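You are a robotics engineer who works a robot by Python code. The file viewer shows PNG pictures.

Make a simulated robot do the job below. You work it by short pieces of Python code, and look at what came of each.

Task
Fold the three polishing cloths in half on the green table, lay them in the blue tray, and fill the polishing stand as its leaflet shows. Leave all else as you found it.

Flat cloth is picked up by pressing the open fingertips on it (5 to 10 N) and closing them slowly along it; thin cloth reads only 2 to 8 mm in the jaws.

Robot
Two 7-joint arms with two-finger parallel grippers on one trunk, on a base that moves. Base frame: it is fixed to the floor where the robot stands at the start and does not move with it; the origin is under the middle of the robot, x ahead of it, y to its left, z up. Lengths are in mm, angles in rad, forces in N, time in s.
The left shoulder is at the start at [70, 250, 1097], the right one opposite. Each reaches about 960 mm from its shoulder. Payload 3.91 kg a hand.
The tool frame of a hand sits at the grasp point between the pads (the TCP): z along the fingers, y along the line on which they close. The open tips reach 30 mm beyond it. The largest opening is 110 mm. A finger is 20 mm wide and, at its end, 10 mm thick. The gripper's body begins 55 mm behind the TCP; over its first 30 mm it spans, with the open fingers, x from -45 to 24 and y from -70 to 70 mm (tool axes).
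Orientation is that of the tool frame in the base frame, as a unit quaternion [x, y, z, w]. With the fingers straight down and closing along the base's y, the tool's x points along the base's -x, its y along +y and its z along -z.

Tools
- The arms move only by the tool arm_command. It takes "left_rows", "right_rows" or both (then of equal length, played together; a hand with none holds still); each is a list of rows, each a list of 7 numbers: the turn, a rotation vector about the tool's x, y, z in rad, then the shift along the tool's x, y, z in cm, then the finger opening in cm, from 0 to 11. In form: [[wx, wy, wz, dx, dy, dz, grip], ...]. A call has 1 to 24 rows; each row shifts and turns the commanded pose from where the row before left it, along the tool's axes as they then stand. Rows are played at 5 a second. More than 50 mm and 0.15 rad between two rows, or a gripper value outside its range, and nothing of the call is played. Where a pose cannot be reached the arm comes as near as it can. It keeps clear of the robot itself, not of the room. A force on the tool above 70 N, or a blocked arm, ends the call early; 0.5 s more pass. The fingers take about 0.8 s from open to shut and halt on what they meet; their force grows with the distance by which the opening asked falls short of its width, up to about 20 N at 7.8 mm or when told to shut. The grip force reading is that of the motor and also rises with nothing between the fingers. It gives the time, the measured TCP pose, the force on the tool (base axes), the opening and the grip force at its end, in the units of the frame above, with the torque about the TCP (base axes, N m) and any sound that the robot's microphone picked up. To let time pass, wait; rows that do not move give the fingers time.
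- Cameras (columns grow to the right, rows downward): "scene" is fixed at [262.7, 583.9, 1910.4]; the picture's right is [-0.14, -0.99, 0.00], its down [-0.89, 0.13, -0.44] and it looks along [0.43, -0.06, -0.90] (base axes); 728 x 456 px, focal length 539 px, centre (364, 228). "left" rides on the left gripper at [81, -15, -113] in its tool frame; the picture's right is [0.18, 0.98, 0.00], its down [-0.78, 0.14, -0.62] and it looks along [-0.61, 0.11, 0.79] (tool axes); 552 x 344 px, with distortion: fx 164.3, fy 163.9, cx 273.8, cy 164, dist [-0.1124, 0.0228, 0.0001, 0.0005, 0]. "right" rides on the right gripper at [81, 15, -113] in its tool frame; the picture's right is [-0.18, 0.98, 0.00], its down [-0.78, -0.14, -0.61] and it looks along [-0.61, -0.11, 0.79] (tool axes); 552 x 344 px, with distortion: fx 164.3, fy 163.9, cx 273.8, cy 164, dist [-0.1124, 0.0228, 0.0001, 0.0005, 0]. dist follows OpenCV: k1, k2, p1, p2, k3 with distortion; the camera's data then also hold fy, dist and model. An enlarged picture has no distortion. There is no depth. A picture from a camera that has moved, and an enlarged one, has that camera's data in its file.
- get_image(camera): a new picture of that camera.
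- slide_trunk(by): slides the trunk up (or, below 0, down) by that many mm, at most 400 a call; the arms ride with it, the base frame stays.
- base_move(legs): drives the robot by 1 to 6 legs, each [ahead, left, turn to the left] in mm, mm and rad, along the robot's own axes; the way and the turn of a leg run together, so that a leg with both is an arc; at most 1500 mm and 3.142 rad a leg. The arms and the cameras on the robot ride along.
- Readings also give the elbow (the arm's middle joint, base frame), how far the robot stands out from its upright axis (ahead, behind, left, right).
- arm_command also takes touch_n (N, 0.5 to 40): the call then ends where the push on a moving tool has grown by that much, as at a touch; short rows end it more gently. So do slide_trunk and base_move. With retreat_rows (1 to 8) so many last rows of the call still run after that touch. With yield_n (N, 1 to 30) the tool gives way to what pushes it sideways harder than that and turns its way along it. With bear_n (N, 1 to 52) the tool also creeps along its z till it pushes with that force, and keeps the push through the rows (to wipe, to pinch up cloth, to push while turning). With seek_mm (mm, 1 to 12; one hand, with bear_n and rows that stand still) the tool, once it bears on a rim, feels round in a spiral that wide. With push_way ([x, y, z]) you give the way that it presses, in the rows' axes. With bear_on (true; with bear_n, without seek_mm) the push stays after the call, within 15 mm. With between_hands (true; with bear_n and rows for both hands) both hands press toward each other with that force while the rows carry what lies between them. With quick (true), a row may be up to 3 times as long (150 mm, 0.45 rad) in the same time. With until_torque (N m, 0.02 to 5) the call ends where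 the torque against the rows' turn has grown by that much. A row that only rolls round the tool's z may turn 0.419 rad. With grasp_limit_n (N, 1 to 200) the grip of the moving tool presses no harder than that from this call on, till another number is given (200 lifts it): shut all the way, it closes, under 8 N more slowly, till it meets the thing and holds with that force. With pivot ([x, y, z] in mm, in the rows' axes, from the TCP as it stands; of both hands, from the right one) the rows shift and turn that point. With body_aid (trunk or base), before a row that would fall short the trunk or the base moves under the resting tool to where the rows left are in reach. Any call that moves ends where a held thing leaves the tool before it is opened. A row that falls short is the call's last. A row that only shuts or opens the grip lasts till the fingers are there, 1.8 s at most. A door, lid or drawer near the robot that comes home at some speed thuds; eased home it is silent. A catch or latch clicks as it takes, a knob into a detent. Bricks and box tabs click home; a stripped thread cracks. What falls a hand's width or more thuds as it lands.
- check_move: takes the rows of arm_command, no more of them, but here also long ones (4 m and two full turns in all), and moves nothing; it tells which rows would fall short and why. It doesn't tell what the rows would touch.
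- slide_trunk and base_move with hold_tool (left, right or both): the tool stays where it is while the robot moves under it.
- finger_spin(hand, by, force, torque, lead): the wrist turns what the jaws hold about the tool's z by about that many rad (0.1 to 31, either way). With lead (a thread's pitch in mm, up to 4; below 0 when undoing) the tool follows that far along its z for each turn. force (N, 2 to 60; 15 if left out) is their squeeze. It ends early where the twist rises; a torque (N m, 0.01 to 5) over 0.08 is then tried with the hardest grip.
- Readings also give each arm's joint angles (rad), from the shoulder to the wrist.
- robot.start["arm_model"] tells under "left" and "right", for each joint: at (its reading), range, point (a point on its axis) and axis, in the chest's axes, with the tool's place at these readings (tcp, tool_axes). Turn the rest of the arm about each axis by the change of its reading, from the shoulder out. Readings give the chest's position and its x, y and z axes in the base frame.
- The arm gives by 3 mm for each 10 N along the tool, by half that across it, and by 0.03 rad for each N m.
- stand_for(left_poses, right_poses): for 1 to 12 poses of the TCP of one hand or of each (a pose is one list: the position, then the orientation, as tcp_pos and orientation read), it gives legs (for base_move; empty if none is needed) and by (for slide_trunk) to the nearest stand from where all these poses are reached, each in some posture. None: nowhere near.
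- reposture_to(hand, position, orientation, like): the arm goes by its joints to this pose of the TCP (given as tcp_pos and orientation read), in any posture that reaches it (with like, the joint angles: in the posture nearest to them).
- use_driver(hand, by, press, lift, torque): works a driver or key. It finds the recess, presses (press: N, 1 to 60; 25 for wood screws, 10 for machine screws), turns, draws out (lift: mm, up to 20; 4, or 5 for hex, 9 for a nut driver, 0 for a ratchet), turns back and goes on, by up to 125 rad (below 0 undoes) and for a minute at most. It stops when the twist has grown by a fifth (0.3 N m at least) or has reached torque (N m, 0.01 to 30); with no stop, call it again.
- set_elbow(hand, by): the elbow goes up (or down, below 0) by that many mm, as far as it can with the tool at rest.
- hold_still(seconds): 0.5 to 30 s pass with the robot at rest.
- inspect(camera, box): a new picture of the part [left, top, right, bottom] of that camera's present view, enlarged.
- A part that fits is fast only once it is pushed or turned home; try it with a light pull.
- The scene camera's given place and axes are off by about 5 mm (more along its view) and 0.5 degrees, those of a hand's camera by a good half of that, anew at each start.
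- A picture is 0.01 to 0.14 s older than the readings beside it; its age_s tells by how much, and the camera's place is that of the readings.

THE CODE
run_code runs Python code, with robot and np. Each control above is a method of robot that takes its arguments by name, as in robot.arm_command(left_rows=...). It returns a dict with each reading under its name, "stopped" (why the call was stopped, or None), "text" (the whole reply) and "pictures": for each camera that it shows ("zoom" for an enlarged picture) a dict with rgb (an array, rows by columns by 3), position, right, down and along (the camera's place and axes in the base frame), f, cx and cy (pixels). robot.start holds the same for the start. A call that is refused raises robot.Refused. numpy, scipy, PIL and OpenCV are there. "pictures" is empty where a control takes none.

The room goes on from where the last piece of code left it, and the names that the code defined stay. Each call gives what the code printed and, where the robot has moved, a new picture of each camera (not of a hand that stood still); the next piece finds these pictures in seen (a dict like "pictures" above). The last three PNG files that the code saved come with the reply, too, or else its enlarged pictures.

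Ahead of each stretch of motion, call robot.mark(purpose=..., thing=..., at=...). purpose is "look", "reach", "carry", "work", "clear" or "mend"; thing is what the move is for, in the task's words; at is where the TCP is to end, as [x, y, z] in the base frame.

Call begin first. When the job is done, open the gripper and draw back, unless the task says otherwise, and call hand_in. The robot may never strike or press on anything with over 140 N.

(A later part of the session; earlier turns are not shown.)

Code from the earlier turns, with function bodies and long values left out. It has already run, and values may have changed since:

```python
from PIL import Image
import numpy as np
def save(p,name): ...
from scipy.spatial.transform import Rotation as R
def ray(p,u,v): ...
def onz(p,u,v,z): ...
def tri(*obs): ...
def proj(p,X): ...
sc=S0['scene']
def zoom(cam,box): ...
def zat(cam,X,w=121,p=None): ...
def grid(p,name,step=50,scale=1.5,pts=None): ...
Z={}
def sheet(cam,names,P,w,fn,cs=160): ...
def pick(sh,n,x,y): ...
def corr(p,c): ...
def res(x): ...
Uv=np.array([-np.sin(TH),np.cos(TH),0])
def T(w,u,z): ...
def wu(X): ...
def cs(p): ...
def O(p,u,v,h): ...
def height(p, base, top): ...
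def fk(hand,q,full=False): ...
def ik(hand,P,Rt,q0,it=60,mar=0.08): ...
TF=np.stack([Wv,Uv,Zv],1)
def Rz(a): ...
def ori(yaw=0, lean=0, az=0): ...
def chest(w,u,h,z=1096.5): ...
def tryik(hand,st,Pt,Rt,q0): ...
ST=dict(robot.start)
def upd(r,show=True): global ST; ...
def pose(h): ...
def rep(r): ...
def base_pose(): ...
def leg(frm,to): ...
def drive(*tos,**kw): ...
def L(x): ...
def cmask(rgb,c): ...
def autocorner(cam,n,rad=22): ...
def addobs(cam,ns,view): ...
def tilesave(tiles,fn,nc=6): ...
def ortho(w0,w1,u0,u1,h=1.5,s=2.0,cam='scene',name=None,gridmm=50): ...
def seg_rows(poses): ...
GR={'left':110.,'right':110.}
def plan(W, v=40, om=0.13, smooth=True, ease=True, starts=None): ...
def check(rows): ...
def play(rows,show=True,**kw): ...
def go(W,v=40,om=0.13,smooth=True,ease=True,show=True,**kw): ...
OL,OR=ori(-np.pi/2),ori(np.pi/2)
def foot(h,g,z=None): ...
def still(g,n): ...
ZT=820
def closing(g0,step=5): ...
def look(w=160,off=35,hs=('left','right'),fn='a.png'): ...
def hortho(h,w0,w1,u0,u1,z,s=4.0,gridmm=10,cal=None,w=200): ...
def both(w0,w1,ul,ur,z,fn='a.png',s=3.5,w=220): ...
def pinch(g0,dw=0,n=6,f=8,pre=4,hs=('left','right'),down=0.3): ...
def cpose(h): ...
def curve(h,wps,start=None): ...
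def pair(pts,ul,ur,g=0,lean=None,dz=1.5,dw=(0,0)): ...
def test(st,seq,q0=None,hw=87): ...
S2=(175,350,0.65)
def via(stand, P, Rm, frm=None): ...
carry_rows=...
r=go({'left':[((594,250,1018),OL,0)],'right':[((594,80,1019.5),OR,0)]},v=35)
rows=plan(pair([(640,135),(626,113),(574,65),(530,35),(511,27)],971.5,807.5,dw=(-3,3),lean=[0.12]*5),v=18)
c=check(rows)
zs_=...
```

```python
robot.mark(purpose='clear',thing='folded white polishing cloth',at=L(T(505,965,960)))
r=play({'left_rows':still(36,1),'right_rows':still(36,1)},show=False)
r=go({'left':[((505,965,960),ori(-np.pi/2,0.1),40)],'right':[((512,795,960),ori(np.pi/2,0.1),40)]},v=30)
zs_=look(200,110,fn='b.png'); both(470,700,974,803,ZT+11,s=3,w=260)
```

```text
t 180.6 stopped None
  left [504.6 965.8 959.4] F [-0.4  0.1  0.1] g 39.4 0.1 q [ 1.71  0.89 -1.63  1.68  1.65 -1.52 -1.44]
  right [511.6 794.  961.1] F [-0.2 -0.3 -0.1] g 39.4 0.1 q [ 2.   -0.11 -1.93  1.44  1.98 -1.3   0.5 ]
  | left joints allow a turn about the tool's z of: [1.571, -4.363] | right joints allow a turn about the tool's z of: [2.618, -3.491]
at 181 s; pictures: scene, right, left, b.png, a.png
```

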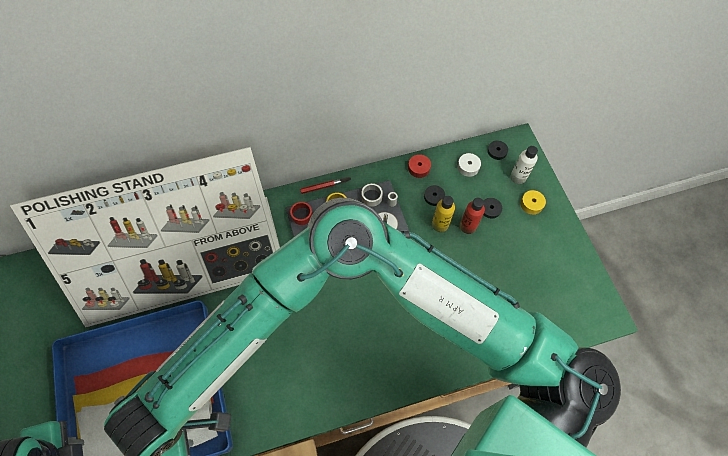

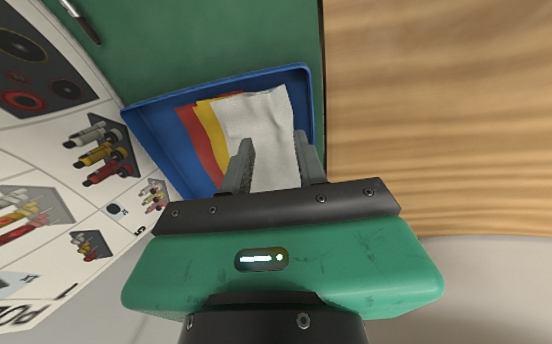

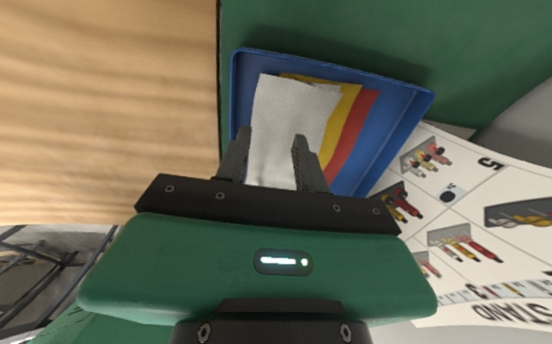

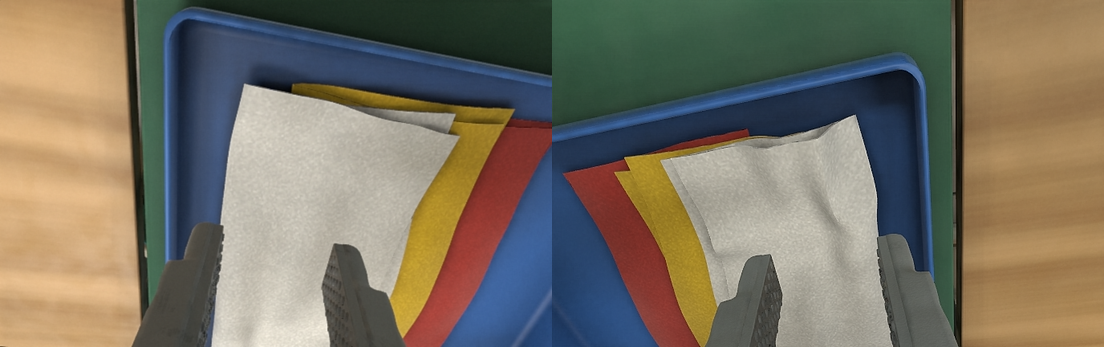

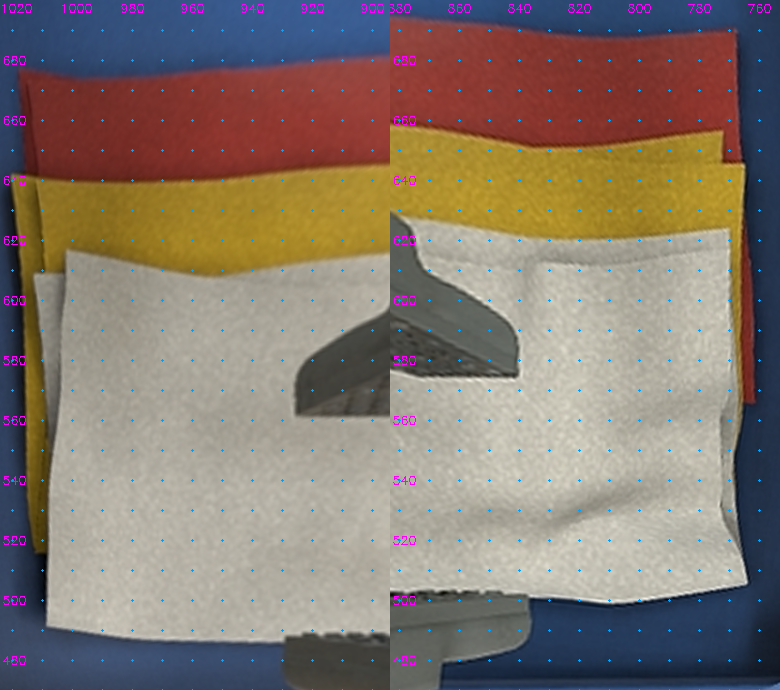

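```python
z=zoom('scene',[570,170,691,246]); save(z,'a.png')
z2=zoom('scene',[230,140,351,216]); save(z2,'b.png')
print('table far edge',O(z2,0,0,0)*0, [O(sc,*q_,0) for q_ in [(528,123),(400,156),(262,190)]])
BR={}
BR['R']=(O(Z['st1'],97,96,6),O(Z['st1'],397,21,6)); BR['Y']=(O(Z['br'],442,198,6),O(Z['br'],109,289,6)); BR['W']=(O(Z['bw'],533,173,6),O(Z['bw'],215,260,6))
for k,(a,b) in BR.items(): print(k,a,b,np.linalg.norm(a-b))
qL=np.array(ST['left_joint angles']);qR=np.array(ST['right_joint angles'])
def chain(h,st,seq,q):
    for nm,P,Rm in seq:
        q,e,a,el,_=tryik(h,st,P,Rm,q); print(h,nm,round(e),round(a,2),q,el.round())
    return q
S5=(255,300,0)
hp=np.pi/2
chain('left',S5,[('mid',(750,650,980),OL),('mid',(850,520,980),ori(-hp,0.25,hp)),('redpick',(971,418,850),ori(-hp,0.5,hp)),('view',(790,690,980),ori(-hp,0.4,-hp)),('mid',(800,560,980),ori(-0.8,0.6,-0.4)),('insR',(862,465,905),ori(0,1.07)),('mid',(760,560,950),ori(0.8,0.6,-0.8)),('ypick',(755,610,850),ori(hp,0.5,-hp)),('mid',(760,500,950),ori(0.8,0.6,-0.8)),('insY',(862,383,905),ori(0,1.07)),('mid',(760,400,950),ori(0.8,0.6,-0.8)),('wpick',(761,352,850),ori(hp,0.5,-hp)),('mid',(760,350,950),ori(0.8,0.6,-0.8)),('insW',(862,300,905),ori(0,1.07))],qL)
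chain('right',S5,[('mid',(700,200,1000),ori(0.8,0.2)),('Yb',(795,210,915),ori(0.4,0.3,0.4)),('ringR',(897,505,950),ori(0,0.3)),('Wb',(865,-11,915),ori(0,0.3)),('K3',(945,10,850),ori(0,0.3)),('pegR',(825,497,862),ori(0,0.3)),('Rpad',(950,208,850),ori(0,0.3))],qR)
```

```text
table far edge [0. 0. 0.] [array([1012.05,  -96.79,  820.  ]), array([1005.02,  241.39,  820.  ]), array([1002.11,  579.58,  820.  ])]
R [971.57 493.21 826.  ] [972.72 372.84 826.  ] 120.37242661890492
Y [750.62 539.5  826.  ] [749.53 659.45 826.  ] 119.95324845444112
W [759.1  277.31 826.  ] [757.87 399.29 826.  ] 121.98613781725525
left mid 0 0.0 [ 1.8   1.19 -1.65  2.04  1.71 -1.66 -0.72] [ 493.  915. 1135.]
left mid 0 0.0 [ 1.8   0.67 -1.71  1.73  1.62 -1.76 -0.54] [ 648.  783. 1169.]
left redpick 0 0.0 [ 1.6   0.15 -1.87  1.06  1.43 -1.72 -0.67] [ 728.  593. 1103.]
left view 0 0.0 [ 1.66  1.28 -1.53  1.8   1.97 -1.49 -1.05] [ 461.  929. 1111.]
left mid 0 0.0 [ 1.69  1.18 -1.59  2.23  1.28 -1.15  0.33] [ 500.  913. 1119.]
left insR 0 0.0 [ 1.33  0.8  -1.61  2.19  0.24 -1.38  1.55] [ 613.  825. 1029.]
left mid 0 0.0 [ 1.29  1.28 -1.23  2.26  1.45 -1.08  1.79] [ 460.  928. 1068.]
left ypick 0 0.0 [ 1.17  1.26 -1.32  1.97  1.81 -1.19  2.18] [ 462.  926. 1047.]
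left mid 0 0.0 [ 1.33  1.12 -1.27  2.29  1.34 -1.14  1.98] [ 516.  903. 1058.]
left insY 0 0.0 [ 1.43  0.57 -1.71  2.11  0.28 -1.51  1.68] [ 673.  749. 1047.]
left mid 0 0.0 [ 1.23  0.8  -1.16  2.27  1.16 -1.34  2.2 ] [ 607.  826. 1010.]
left wpick 0 0.0 [ 1.04  0.64 -1.15  1.99  1.38 -1.34  2.79] [619. 776. 936.]
left mid 0 0.0 [ 1.26  0.66 -1.21  2.23  1.1  -1.39  2.29] [ 644.  781. 1007.]
left insW 0 0.0 [ 1.49  0.33 -1.77  1.98  0.35 -1.57  1.77] [ 712.  664. 1065.]
right mid 0 0.0 [ 2.27  0.54 -2.05  2.23  1.81 -1.17  0.73] [ 603. -141. 1318.]
right Yb 0 0.0 [ 2.08  0.5  -2.18  2.05  1.55 -0.93  1.09] [ 646. -128. 1263.]
right ringR 0 0.0 [ 1.91 -0.28 -2.    1.06  1.84 -1.21  1.28] [ 690.  178. 1216.]
right Wb 0 0.0 [ 2.15  0.88 -2.35  1.89  1.58 -0.99  0.94] [ 559. -248. 1232.]
right K3 0 0.0 [ 1.94  0.69 -2.32  1.6   1.62 -0.87  0.87] [ 629. -194. 1200.]
right pegR 0 0.0 [ 1.85 -0.25 -2.06  1.34  1.67 -1.1   1.57] [ 700.  166. 1196.]
right Rpad 0 0.0 [ 1.87  0.32 -2.2   1.51  1.62 -0.94  1.17] [ 700.  -60. 1199.]
at 181 s; pictures: a.png, b.png
```

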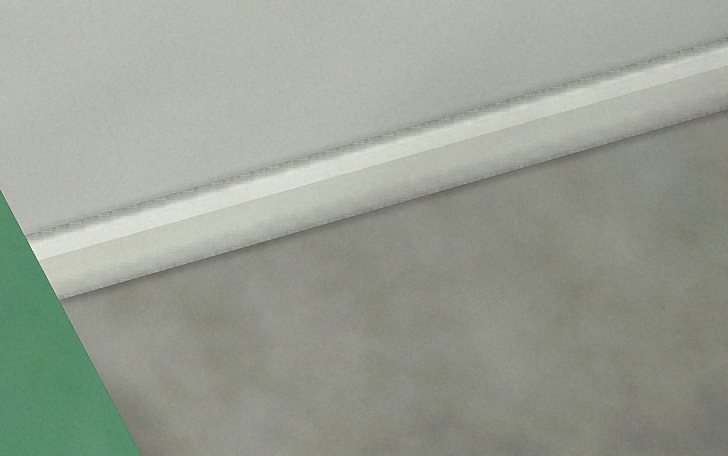

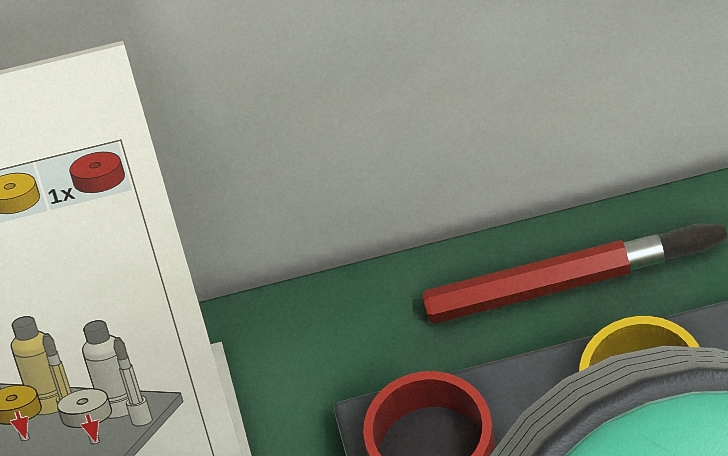

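```python
for q_ in [(62,299),(400,200),(727,109)]: print('skirting foot',O(z,*q_,-820))
b=O(z,400,200,-820)
for h in (70,80,100): print(h,'top front',O(z,385,160,-820+h),'top back',O(z,380,138,-820+h))
```

```text
skirting foot [1020.08 -581.95    0.  ]
skirting foot [1026.15 -836.76    0.  ]
skirting foot [ 1028.86 -1089.48     0.  ]
70 top front [1030.63 -791.55   70.  ] top back [1046.43 -796.42   70.  ]
80 top front [1026.9  -784.35   80.  ] top back [1042.61 -789.19   80.  ]
100 top front [1019.42 -769.94  100.  ] top back [1034.97 -774.73  100.  ]
at 181 s; pictures: none, as the robot has not moved
```

```python
def tip2tcp(P,Rm): return np.array(P,float)-30*(TF.T@Rm[:,2])
def roll(Rm,rho): return R.from_rotvec(-Uv*rho).as_matrix()@Rm
AL=0.38
RP=ori(-hp,AL,hp)
OB=ori(0,0.3)
S5=(255,300,0)
a=via(S5,(735,520,1000),roll(ori(-hp,0.15,hp),0.15)); b=via(S5,(800,-11,1010),OB); print(a[0],b[0])
rows=plan({'left':[((470,900,990),ori(-hp+0.3,0.1),30),(a[0],a[1],20)],'right':[((660,620,1005),ori(hp-0.45,0.2,0.3),50),(b[0],b[1],58)]},v=45); c=check(rows)
if 'every row' in c['text']:
    robot.mark(purpose='reach',thing='red brush',at=L(T(965,415,850)))
    r=play(rows)
    if not r['stopped']: drive(S5)
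```

```text
(np.float64(427.06745682098796), np.float64(819.918011486171), 1000) (np.float64(800.5500819395744), np.float64(436.9079218873077), 1010)
check: every row is in reach
t 184.6 stopped None
  left [426.5 819.9 999.6] F [-0.2 -0.1  0.3] g 19.2 0.1 q [ 1.88  0.88 -1.66  2.18  1.63 -1.69 -0.27]
  right [ 802.4  438.9 1010. ] F [-0.3 -0.1  0.4] g 57.3 0.1 q [ 2.3   1.02 -2.18  2.05  1.65 -1.25  0.94]
  | left joints allow a turn about the tool's z of: [2.618, -3.316] | right joints allow a turn about the tool's z of: [2.094, -3.84]
t 186.6 stopped stopped in leg 1: the robot was blocked (the scanner: something stands in the base's way); the commanded pose is now the measured one
  left [427.2 819.4 999.4] F [-0.1  0.1  0.3] g 19.2 0.0 q [ 1.88  0.88 -1.66  2.18  1.63 -1.69 -0.27]
  right [ 802.8  437.9 1009.8] F [-0.4 -0.   0.4] g 57.3 0.1 q [ 2.29  1.02 -2.18  2.05  1.65 -1.25  0.94]
  | stops so far: 1 | stopped in leg 1: the robot was blocked (the scanner: something stands in the base's way); the commanded pose is now the measured one
base [178.55 354.04   0.65] [580.0, 290.0, 620.0, 670.0]
at 187 s; pictures: scene, right, left
```

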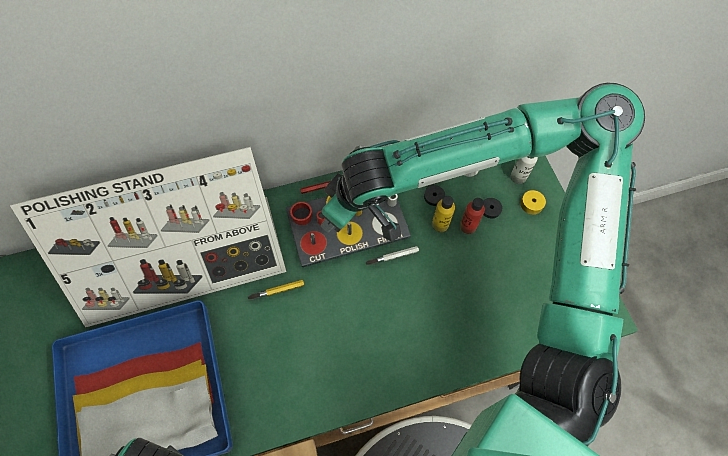

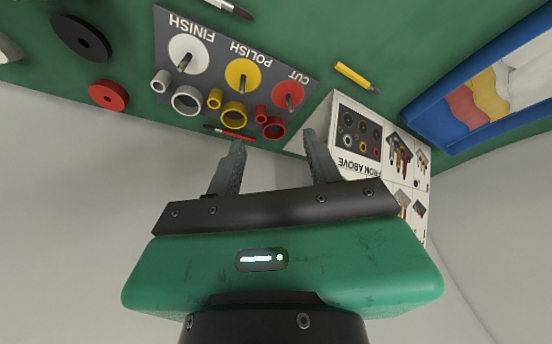

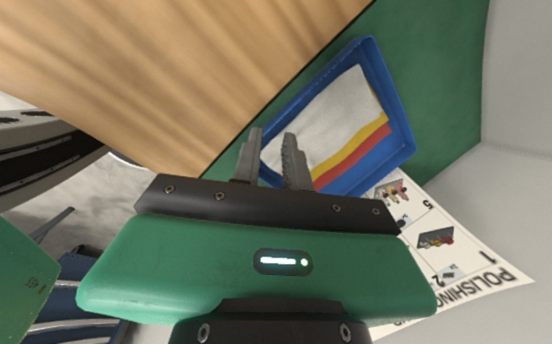

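```python
S5=(245,280,0)
r=drive((176,280,0.1),S5)
```

```text
t 193.5 stopped stopped in leg 1: the robot was blocked (the scanner: something stands in the base's way); the commanded pose is now the measured one
  left [476.  778.  999.5] F [-0.1 -0.2  0.1] g 19.2 0.1 q [ 1.88  0.88 -1.66  2.18  1.63 -1.69 -0.27]
  right [ 810.7  360.4 1009.9] F [-0.3 -0.1  0.4] g 57.3 0.1 q [ 2.29  1.02 -2.18  2.05  1.65 -1.25  0.94]
  | stops so far: 2 | stopped in leg 1: the robot was blocked (the scanner: something stands in the base's way); the commanded pose is now the measured one
base [183.76 339.04   0.55] [580.0, 290.0, 620.0, 660.0]
at 193 s; pictures: scene, right, left
```

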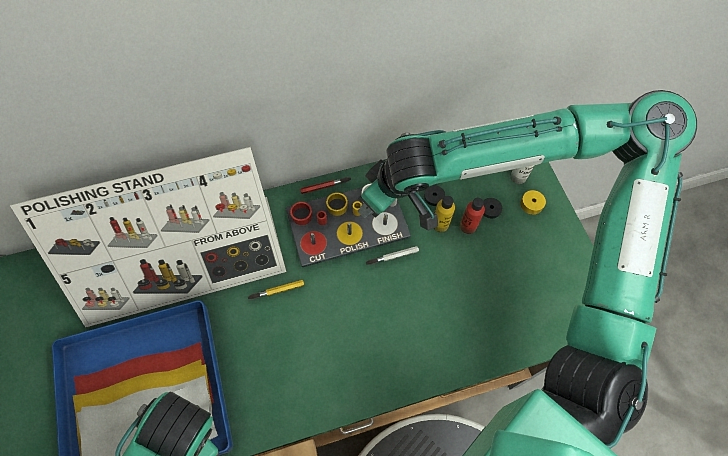

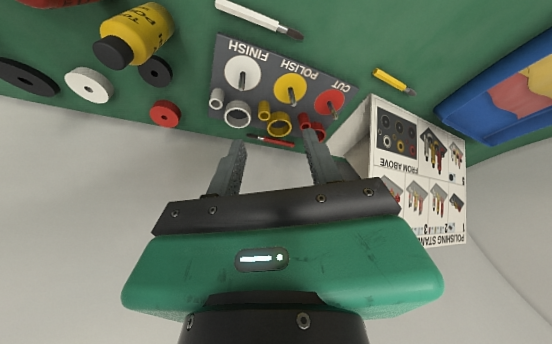

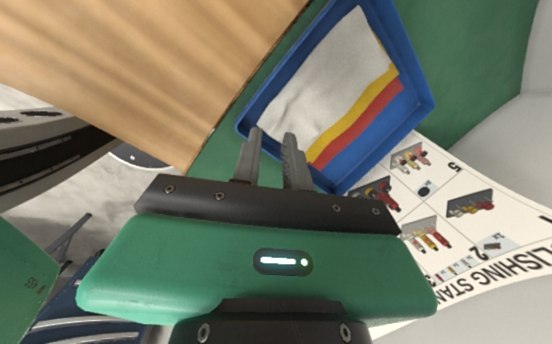

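```python
qL=np.array(ST['left_joint angles']);qR=np.array(ST['right_joint angles'])
OI=ori(0,hp-AL)
for S5 in [(170,320,0.12)]:
    R1=roll(RP,0.31)
    chain('left',S5,[('mid',(750,650,980),OL),('mid',(850,520,980),ori(-hp,0.25,hp)),('redpick',tip2tcp((975,426,823),R1),R1),('redpick2',tip2tcp((957,426,822),roll(RP,0.14)),roll(RP,0.14)),('view',(790,690,980),ori(-hp,0.4,-hp)),('mid',(800,560,980),ori(-0.8,0.6,-0.4)),('insR',(856,465,915),OI),('mid',(760,560,950),ori(0.8,0.6,-0.8)),('ypick',(755,617,850),ori(hp,AL,-hp)),('mid',(760,500,950),ori(0.8,0.6,-0.8)),('insY',(856,383,915),OI),('mid',(760,400,950),ori(0.8,0.6,-0.8)),('wpick',(761,355,850),ori(hp,AL,-hp)),('mid',(760,350,950),ori(0.8,0.6,-0.8)),('insW',(856,300,915),OI)],qL)
    chain('right',S5,[('Yb',(795,210,915),ori(0.4,0.3,0.4)),('ringR',(897,505,980),ori(0,0.3)),('Wb',(865,-11,915),ori(0,0.3)),('K3',(945,10,850),ori(0,0.3)),('pegR',(825,497,862),ori(0,0.3)),('Rpad',(950,208,850),ori(0,0.3))],qR)
```

```text
left mid 0 0.0 [ 1.77  0.81 -1.66  1.67  1.71 -1.61 -0.83] [ 464.  885. 1153.]
left mid 0 0.0 [ 1.77  0.31 -1.74  1.25  1.62 -1.71 -0.78] [ 578.  725. 1173.]
left redpick 0 0.0 [ 1.55 -0.14 -1.88  0.66  1.31 -1.4  -0.76] [ 613.  552. 1086.]
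left redpick2 0 0.0 [ 1.53 -0.2  -1.85  0.51  1.4  -1.52 -0.93] [ 611.  527. 1079.]
left view 0 0.0 [ 1.61  0.87 -1.49  1.43  1.94 -1.52 -1.12] [ 449.  902. 1111.]
left mid 0 0.0 [ 1.68  0.81 -1.61  1.87  1.32 -1.08  0.22] [ 466.  888. 1129.]
left insR 0 0.0 [ 1.29  0.53 -1.54  1.86  0.14 -1.22  1.46] [ 531.  804. 1003.]
left mid 0 0.0 [ 1.22  0.85 -1.1   1.92  1.38 -1.24  1.67] [ 440.  898. 1012.]
left ypick 0 0.0 [ 1.15  0.81 -1.15  1.63  1.6  -1.47  2.2 ] [445. 886. 988.]
left mid 0 0.0 [ 1.25  0.74 -1.14  1.93  1.3  -1.26  1.8 ] [ 477.  867. 1008.]
left insY 0 0.0 [ 1.39  0.34 -1.65  1.78  0.17 -1.32  1.58] [ 575.  736. 1027.]
left mid 0 0.0 [ 1.21  0.49 -1.1   1.9   1.14 -1.37  1.95] [533. 789. 978.]
left wpick 0 0.0 [ 1.09  0.28 -1.09  1.57  1.3  -1.55  2.59] [550. 713. 926.]
left mid 0 0.0 [ 1.23  0.37 -1.14  1.85  1.08 -1.39  2.02] [556. 750. 979.]
left insW 0 0.0 [ 1.44  0.13 -1.72  1.64  0.22 -1.37  1.66] [ 603.  658. 1045.]
right Yb 0 0.0 [ 2.03  0.69 -2.18  1.9   1.58 -0.99  0.89] [ 592. -123. 1229.]
right ringR 0 0.0 [ 1.88 -0.13 -2.01  0.9   1.84 -1.27  1.1 ] [ 640.  197. 1209.]
right Wb 0 0.0 [ 2.08  0.99 -2.29  1.68  1.61 -1.05  0.76] [ 519. -218. 1199.]
right K3 0 0.0 [ 1.87  0.79 -2.26  1.37  1.7  -0.92  0.66] [ 588. -155. 1170.]
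right pegR 0 0.0 [ 1.81 -0.07 -2.1   1.25  1.68 -1.09  1.42] [ 654.  174. 1183.]
right Rpad 0 0.0 [ 1.81  0.45 -2.19  1.3   1.68 -0.97  0.96] [ 650.  -32. 1174.]
at 193 s; pictures: none, as the robot has not moved
```

```python
S5=(169,315,0.10)
r=drive(S5)
if not r['stopped']:
    R1=roll(RP,0.31)
    rows=plan({'left':[((800,500,1000),roll(ori(-hp,0.22,hp),0.2),20),(tip2tcp((935,430,915),R1),R1,20)],'right':[((815,30,1010),OB,58),((815,-11,1005),OB,58)]},v=[40,30]); c=check(rows)
    if 'every row' in c['text']:
        play(rows); print(wu(np.array(ST['left_elbow'])))
        save(zat('left',T(972,430,826),200),'a.png')
```

```text
t 195.5 stopped None
  left [621.8 584.2 999.8] F [-0.2 -0.1  0.1] g 19.2 0.0 q [ 1.88  0.88 -1.66  2.18  1.63 -1.69 -0.27]
  right [ 743.7   63.1 1010.1] F [-0.4  0.2  0.6] g 57.3 0.1 q [ 2.29  1.02 -2.18  2.05  1.65 -1.25  0.95]
  | stops so far: 2
base [169.21 317.5    0.1 ] [580.0, 290.0, 620.0, 670.0]
check: every row is in reach
t 198.4 stopped None
  left [927.2 419.  941.8] F [-0.2 -0.2  0. ] g 19.2 0.0 q [ 1.71  0.05 -1.8   1.01  1.32 -1.56 -0.64]
  right [ 815.1  -11.  1005.1] F [-0.4  0.1  0.6] g 57.3 0.1 q [ 2.19  1.06 -2.13  1.81  1.64 -1.28  0.78]
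  | left joints allow a turn about the tool's z of: [2.269, -3.665] | right joints allow a turn about the tool's z of: [2.269, -3.665] | stops so far: 2
[ 607.76  610.2  1149.2 ]
at 198 s; pictures: scene, right, left, a.png
```

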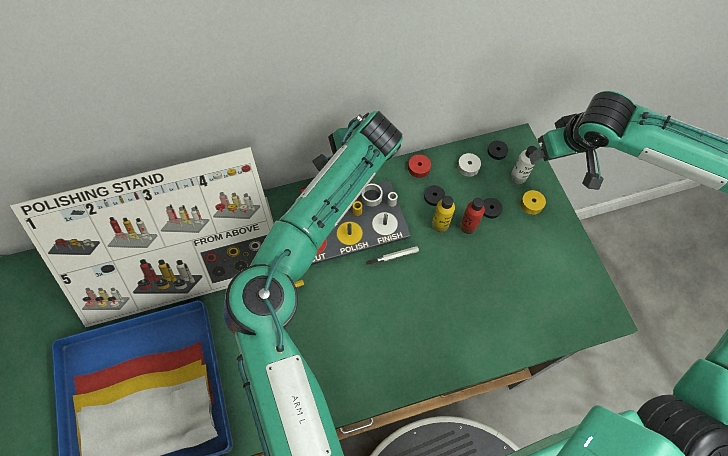

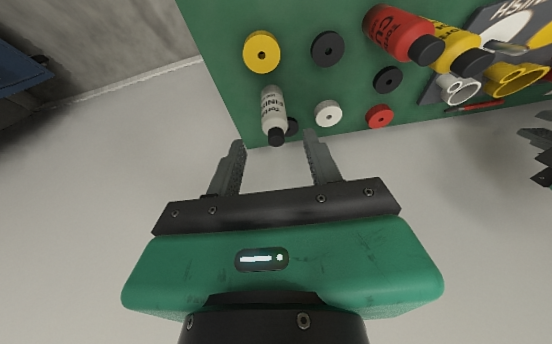

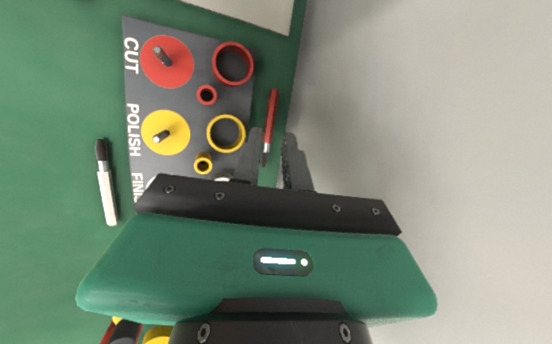

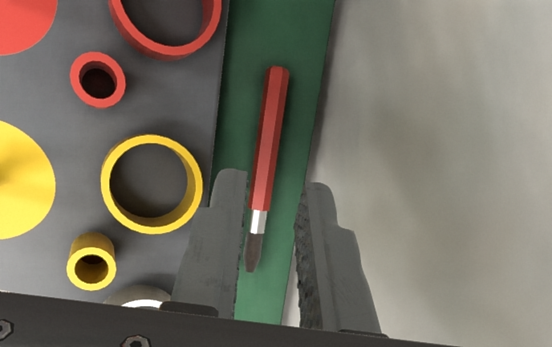

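```python
V={}
V['L1']=zat('left',T(905,470,840),100); V['L2']=zat('left',T(895,400,840),100); V['L3']=zat('left',T(835,455,850),150); V['Lb']=zat('left',T(972,435,826),150)
pL=robot.get_image(camera='left')['pictures']['left']; V['Lfull']=pL; POSE_L1=pose('left')
Image.fromarray(np.vstack([np.hstack([V['L1']['rgb'],V['L2']['rgb']]),np.hstack([V['L3']['rgb'],V['Lb']['rgb']])])).save('a.png')
V['R1']=zat('right',T(880,340,850),100); V['R2']=zat('right',T(875,-11,870),120); V['R3']=zat('right',T(950,150,835),120); V['R4']=zat('right',T(805,40,835),150); POSE_R1=pose('right')
Image.fromarray(np.vstack([np.hstack([V['R1']['rgb'],V['R2']['rgb']]),np.hstack([V['R3']['rgb'],V['R4']['rgb']])])).save('b.png')
save(zoom('right',[460,90,552,200]),'c.png')
```

```text
at 198 s; pictures: a.png, b.png, c.png
```

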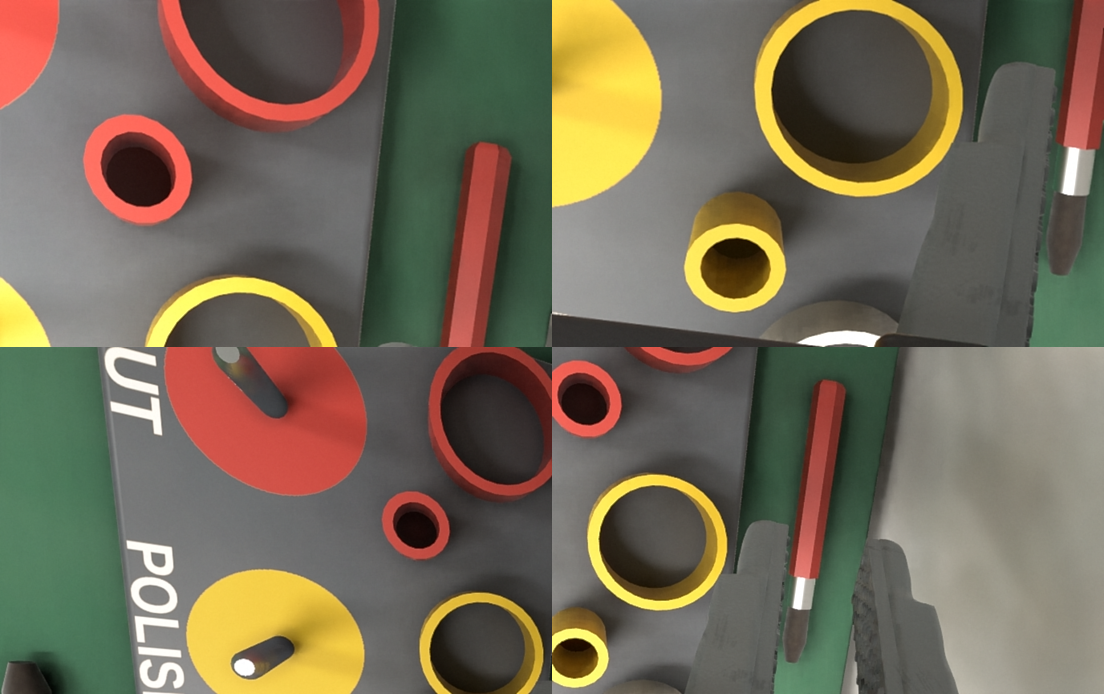

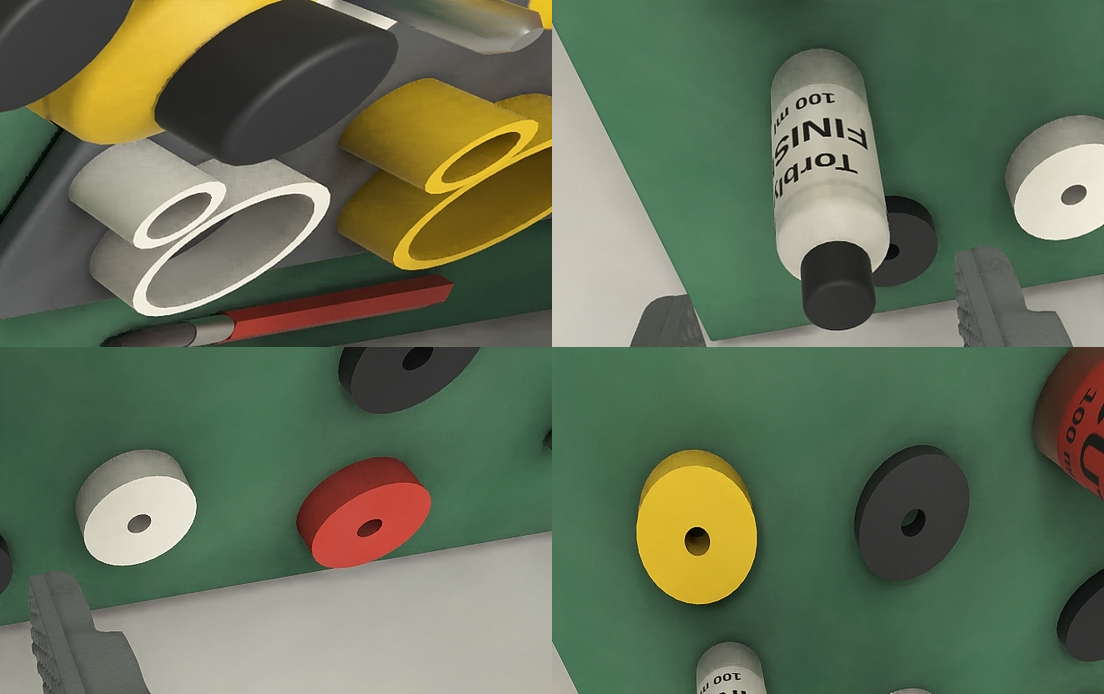

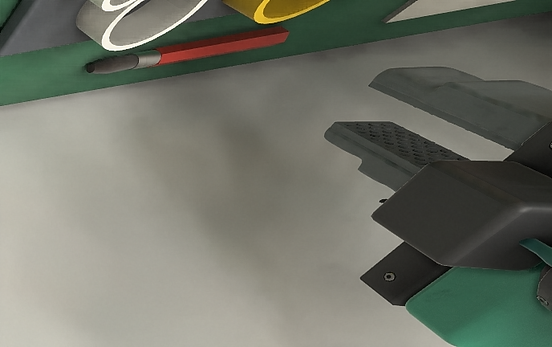

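```python
def H(p,u,v,h): return wu(onz(p,u,v,ZT+h))
print('handle end',H(V['Lb'],831-552,382-347,6),'ferrule start',H(V['Lb'],803-552,578-347,6),'tip',H(V['Lb'],792-552,662-347,6))
print('handle width',H(V['L1'],455,250,5.5),H(V['L1'],503,254,5.5))
print('table edge',H(V['Lb'],905-552,350-347,0),H(V['Lb'],872-552,520-347,0))
print('plate edge',H(V['L1'],394,10,10),H(V['L1'],365,300,10))
print('tubeR',H(V['L1'],137,169,39.5),'in',H(V['L1'],100,163,39.5),H(V['L1'],175,176,39.5))
print('tubeY',H(V['L2'],735-552,267,39.5),'in',H(V['L2'],700-552,267,39.5),H(V['L2'],770-552,267,39.5),'out',H(V['L2'],684-552,267,39.5),H(V['L2'],787-552,267,39.5))
print('ringY',H(V['L2'],859-552,93,31.3),'in',H(V['L2'],771-552,90,31.3),H(V['L2'],947-552,96,31.3))
print('pegY top',H(V['L3'],244,667-347,55.5),'pegR top',H(V['L3'],228,354-347,55.5))
print('tri tubeY',[(wu(a),b) for a,b in [tri((V['L2'],735-552,267),(cs(Z['st1']),436,183))]])
print('tri pegY',[(wu(a),b) for a,b in [tri((V['L3'],244,667-347),(cs(Z['st2']),328,145))]])
print('right view: Ypad',H(V['R4'],697-552,541-347,20),'K2',H(V['R4'],913-552,521-347,12),'Wpad',H(V['R3'],139,523-347,20),'Rpad',H(V['R3'],370,528-347,20),'Wcap',H(V['R2'],839-552,305,114.5))
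print('Ypad dia',np.linalg.norm(H(V['R4'],637-552,540-347,20)-H(V['R4'],757-552,535-347,20)),'bottle dia',np.linalg.norm(H(V['R2'],771-552,90,0)-H(V['R2'],866-552,84,0)))
```

```text
handle end [961.86 493.18 826.  ] ferrule start [962.98 411.63 826.  ] tip [964.02 371.76 826.  ]
handle width [955.99 463.13 825.5 ] [971.31 464.64 825.5 ]
table edge [995.55 513.91 820.  ] [994.71 441.02 820.  ]
plate edge [928.33 518.01 830.  ] [930.01 445.03 830.  ]
tubeR [869.82 465.32 859.5 ] in [862.6  465.01 859.5 ] [877.49 465.47 859.5 ]
tubeY [871.06 381.5  859.5 ] in [863.74 381.17 859.5 ] [878.6  381.83 859.5 ] out [860.46 381.03 859.5 ] [882.34 382.   859.5 ]
ringY [896.24 423.78 851.3 ] in [876.77 422.08 851.3 ] [917.21 425.6  851.3 ]
pegY top [823.48 413.41 875.5 ] pegR top [822.74 497.01 875.5 ]
tri tubeY [(array([871.64, 386.8 , 879.25]), [1.4, 1.4])]
tri pegY [(array([827.59, 416.14, 891.43]), [0.5, 0.5])]
right view: Ypad [793.5  -14.12 840.  ] K2 [806.85  81.05 832.  ] Wpad [925.68  89.47 840.  ] Rpad [953.3  202.22 840.  ] Wcap [870.49 -12.08 934.5 ]
Ypad dia 51.70662016840667 bottle dia 38.0826691790307
at 198 s; pictures: none, as the robot has not moved
```

```python
R1=roll(RP,0.26)
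rows=plan({'left':[(tip2tcp((960,427,844),R1),R1,19)]},v=22); c=check(rows)
def totool(h,X):
    p,Rm=pose(h); return (np.atleast_2d(X)-p)@Rm
def tool2base(h,x):
    p,Rm=pose(h); return np.atleast_2d(x)@Rm.T+p
if 'every row' in c['text']:
    r=play(rows,touch_n=4)
    z=zat('left',T(964,445,830),120); grid(z,'a.png',step=0,scale=2,pts=foot('left',ST['left_grip_width']))
    save(zoom('right',[440,70,552,200]),'b.png')
```

```text
check: every row is in reach
t 201.9 stopped None
  left [952.9 415.3 870.4] F [-0.1 -0.1 -0.1] g 19.2 0.0 q [ 1.59 -0.06 -1.83  0.77  1.32 -1.48 -0.75]
  right [ 815.1  -11.4 1004.8] F [-0.3  0.1  0.6] g 57.3 0.0 q [ 2.19  1.06 -2.13  1.8   1.64 -1.28  0.78]
  | left joints allow a turn about the tool's z of: [2.094, -3.84] | stops so far: 2
at 202 s; pictures: scene, left, a.png, b.png
```

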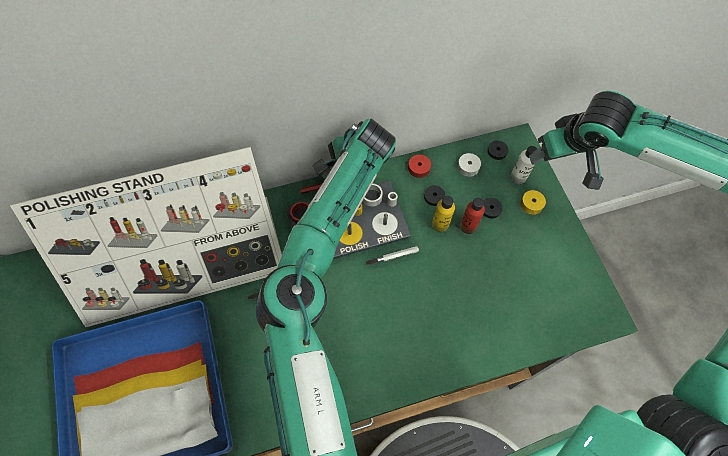

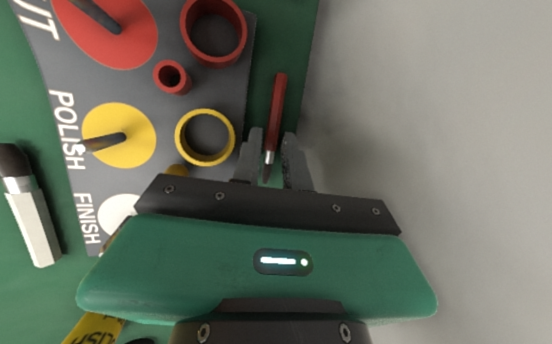

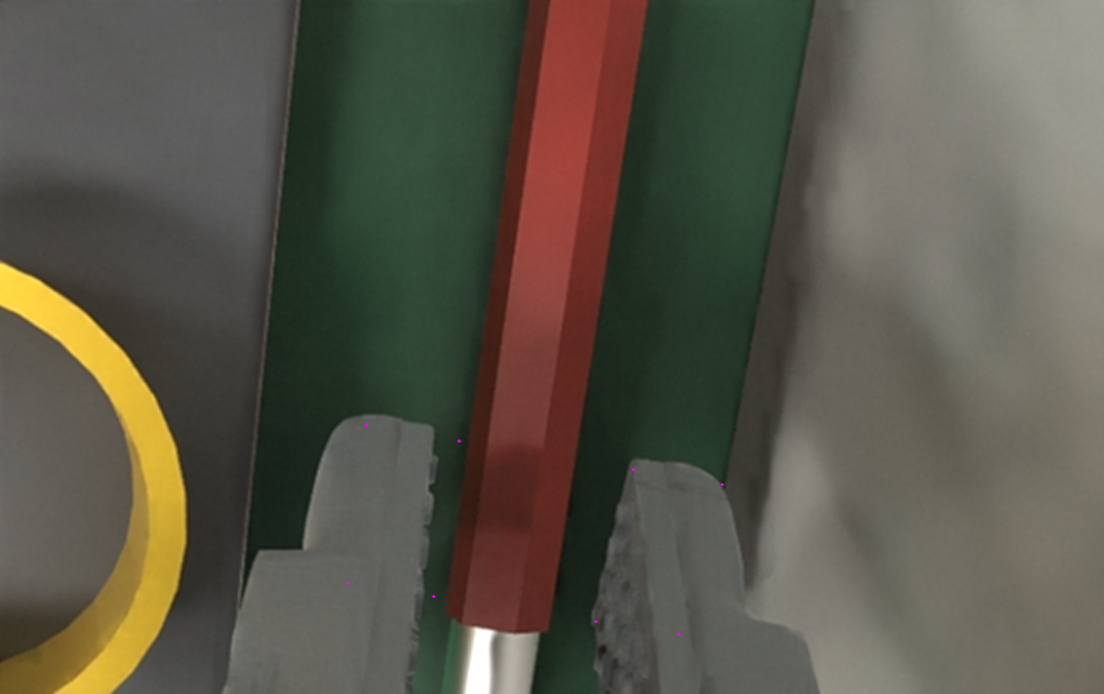

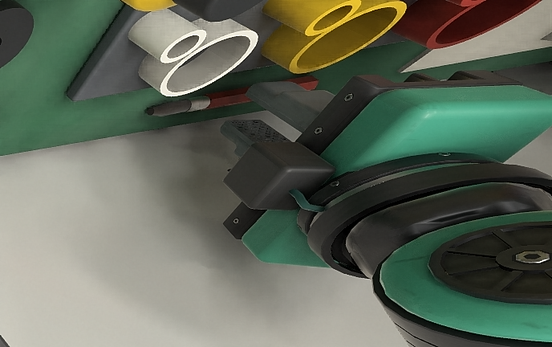

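```python
def rel(h,d,n=1,g=None,w=(0,0,0)):
    g=GR[h] if g is None else g
    return {h+'_rows':[[w[0]/n,w[1]/n,w[2]/n,d[0]/n/10,d[1]/n/10,d[2]/n/10,g/10]]*n}
def relT(h,d,n=1,g=None):
    p,Rm=pose(h); return rel(h,[float(a) for a in Rm.T@(TF@np.array(d,float))],n,g)
rows={'left_rows':rel('left',(-2.5,0.7,12),3)['left_rows']+rel('left',(0,0,12),10)['left_rows']}
r=play(rows,touch_n=1.5)
def tips(h): p,Rm=pose(h); return wu(p+30*Rm[:,2])
print('tips',tips('left'))
z=zat('left',T(964,435,828),120); grid(z,'a.png',step=0,scale=2)
save(zoom('right',[440,70,552,200]),'b.png')
```

```text
t 204.8 stopped stopped in row 12 (left hand): the force on the tool changed by as much as was asked; the commanded pose now lies on the row's line, as far along as the tool got
  left [958.9 420.9 851.1] F [-0.1 -0.9  0.7] g 19.2 0.2 q [ 1.56 -0.07 -1.83  0.72  1.3  -1.46 -0.78]
  right [ 815.1  -11.4 1004.8] F [-0.3  0.1  0.5] g 57.3 0.1 q [ 2.19  1.06 -2.13  1.8   1.64 -1.28  0.78]
  | left joints allow a turn about the tool's z of: [2.094, -3.84] | stops so far: 2 | stopped in row 12 (left hand): the force on the tool changed by as much as was asked; the commanded pose now lies on the row's line, as far along as the tool got
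tips [965.99 432.11 824.16]
at 205 s; pictures: scene, left, a.png, b.png
```

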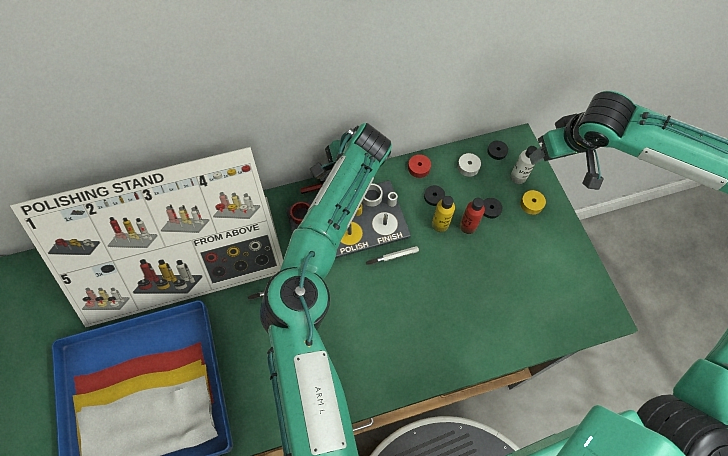

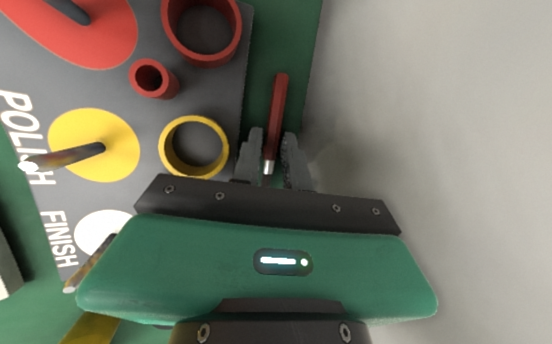

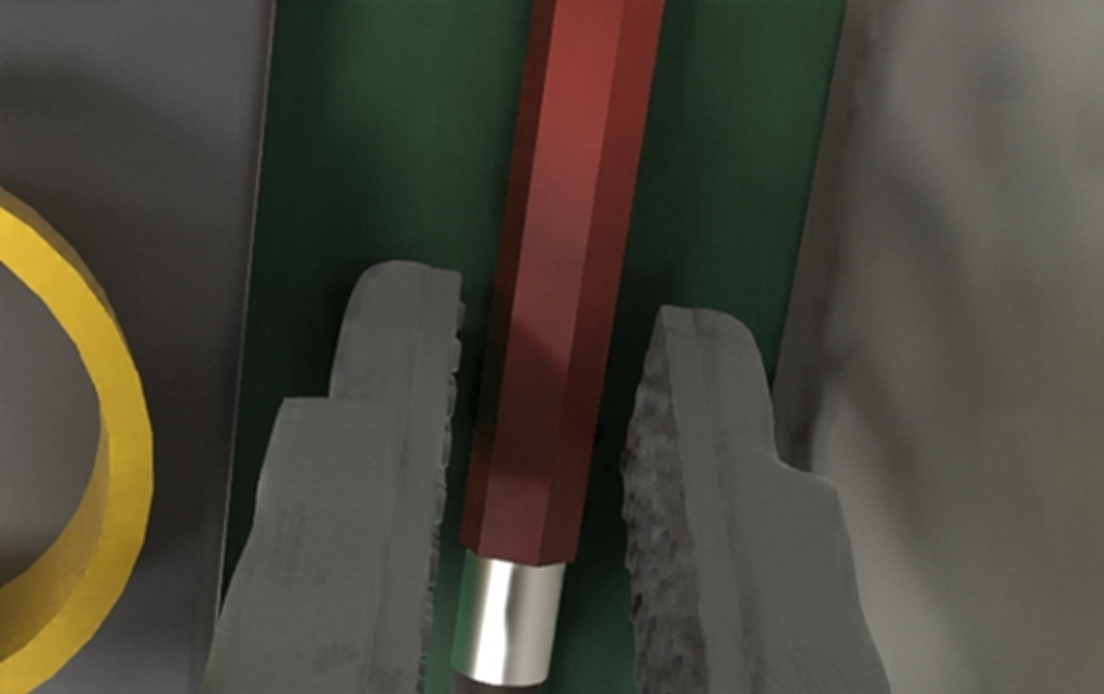

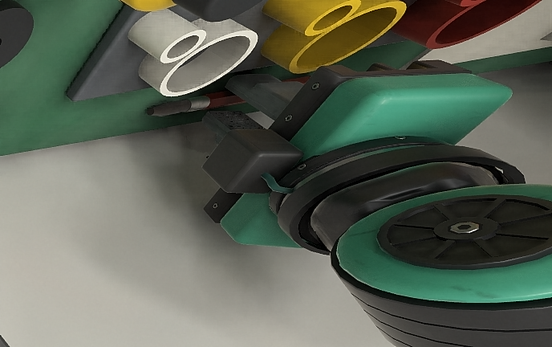

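```python
r=play({'left_rows':still(0,2)},grasp_limit_n=7)
GRASP_R=pose('left')
if ST['left_grip_width']>8:
    robot.mark(purpose='carry',thing='red brush',at=L(T(790,690,980)))
    r=play(rel('left',(0,0,-40),4,0),grasp_limit_n=15)
z=zat('left',tool2base('left',[10,0,30])[0],140); grid(z,'a.png',step=0,scale=2)
save(zoom('right',[440,70,552,200]),'b.png')
```

```text
t 206.8 stopped None
  left [958.1 421.6 851.6] F [-0.  -0.2  0.3] g 12.5 6.4 q [ 1.56 -0.06 -1.83  0.73  1.3  -1.46 -0.77]
  right [ 815.1  -11.4 1004.8] F [-0.4  0.2  0.5] g 57.3 0.0 q [ 2.19  1.06 -2.13  1.8   1.64 -1.28  0.78]
  | left joints allow a turn about the tool's z of: [2.094, -3.84] | stops so far: 2
t 208.0 stopped None
  left [948.8 407.1 887.9] F [-0.2 -0.1 -0.3] g 12.2 14.1 q [ 1.61 -0.06 -1.79  0.79  1.31 -1.52 -0.75]
  right [ 815.   -11.4 1004.9] F [-0.2  0.1  0.6] g 57.3 0.1 q [ 2.19  1.06 -2.13  1.8   1.64 -1.28  0.78]
  | left joints allow a turn about the tool's z of: [2.269, -3.84] | stops so far: 2
at 208 s; pictures: scene, left, a.png, b.png
```

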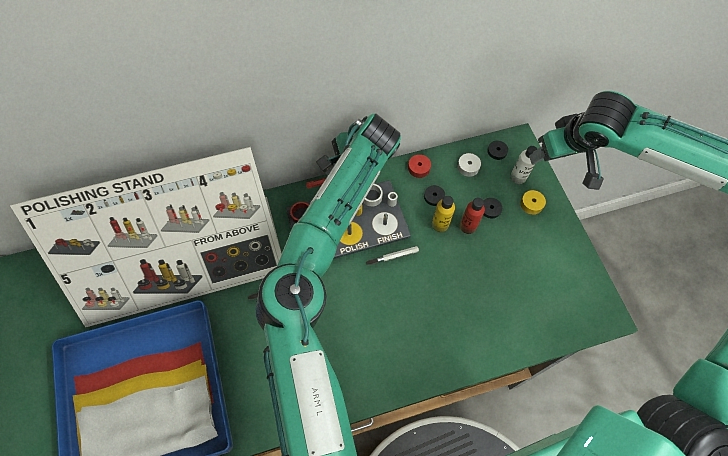

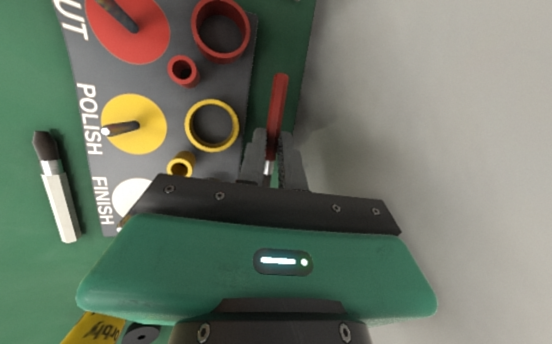

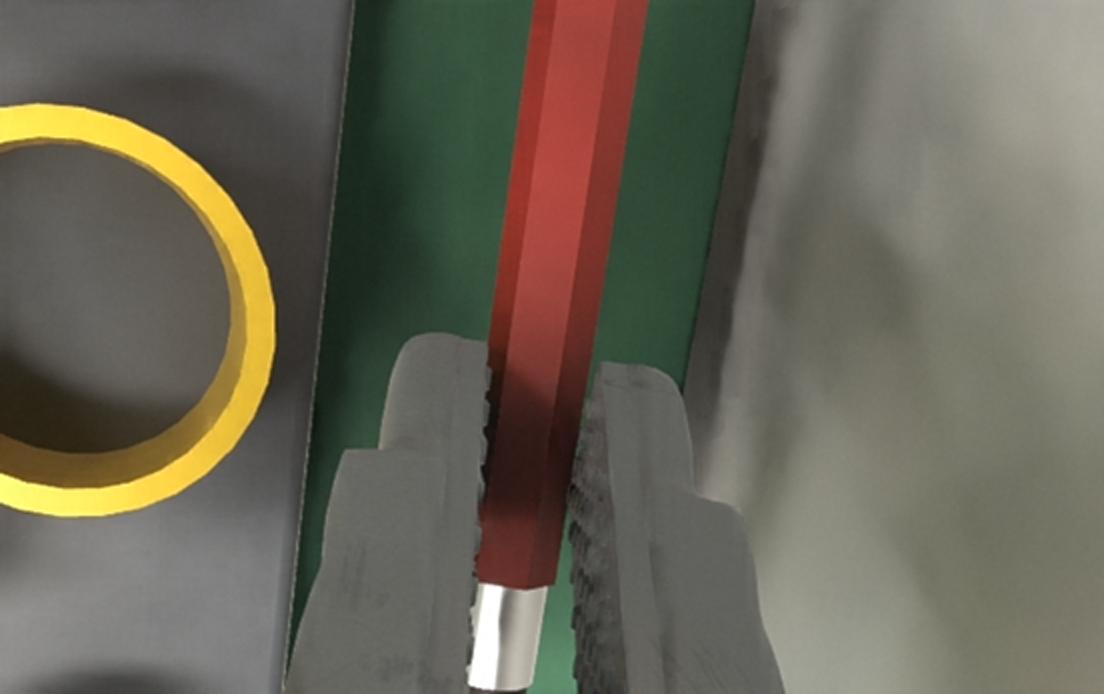

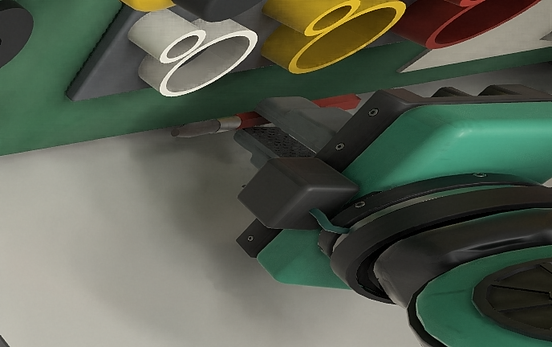

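```python
zl=zat('left',tool2base('left',[40,0,45])[0],200); V['heldR']=zl; POSE_heldR=pose('left')
z=zat('right',tool2base('right',[5,0,30])[0],110); V['fr']=z; grid(z,'a.png',step=0,scale=2,pts=foot('right',ST['right_grip_width']+2.7))
print(proj(z,foot('right',ST['right_grip_width']+2.7))*2)
grid(zl,'b.png',step=0,scale=2)
grid(V['R2'],'c.png',step=0,scale=2)
```

```text
[[306.09 528.97]
 [249.9  365.13]
 [216.41 542.76]
 [153.81 381.09]
 [869.33 442.39]
 [855.57 264.56]
 [967.62 427.28]
 [961.65 246.94]]
at 208 s; pictures: a.png, b.png, c.png
```

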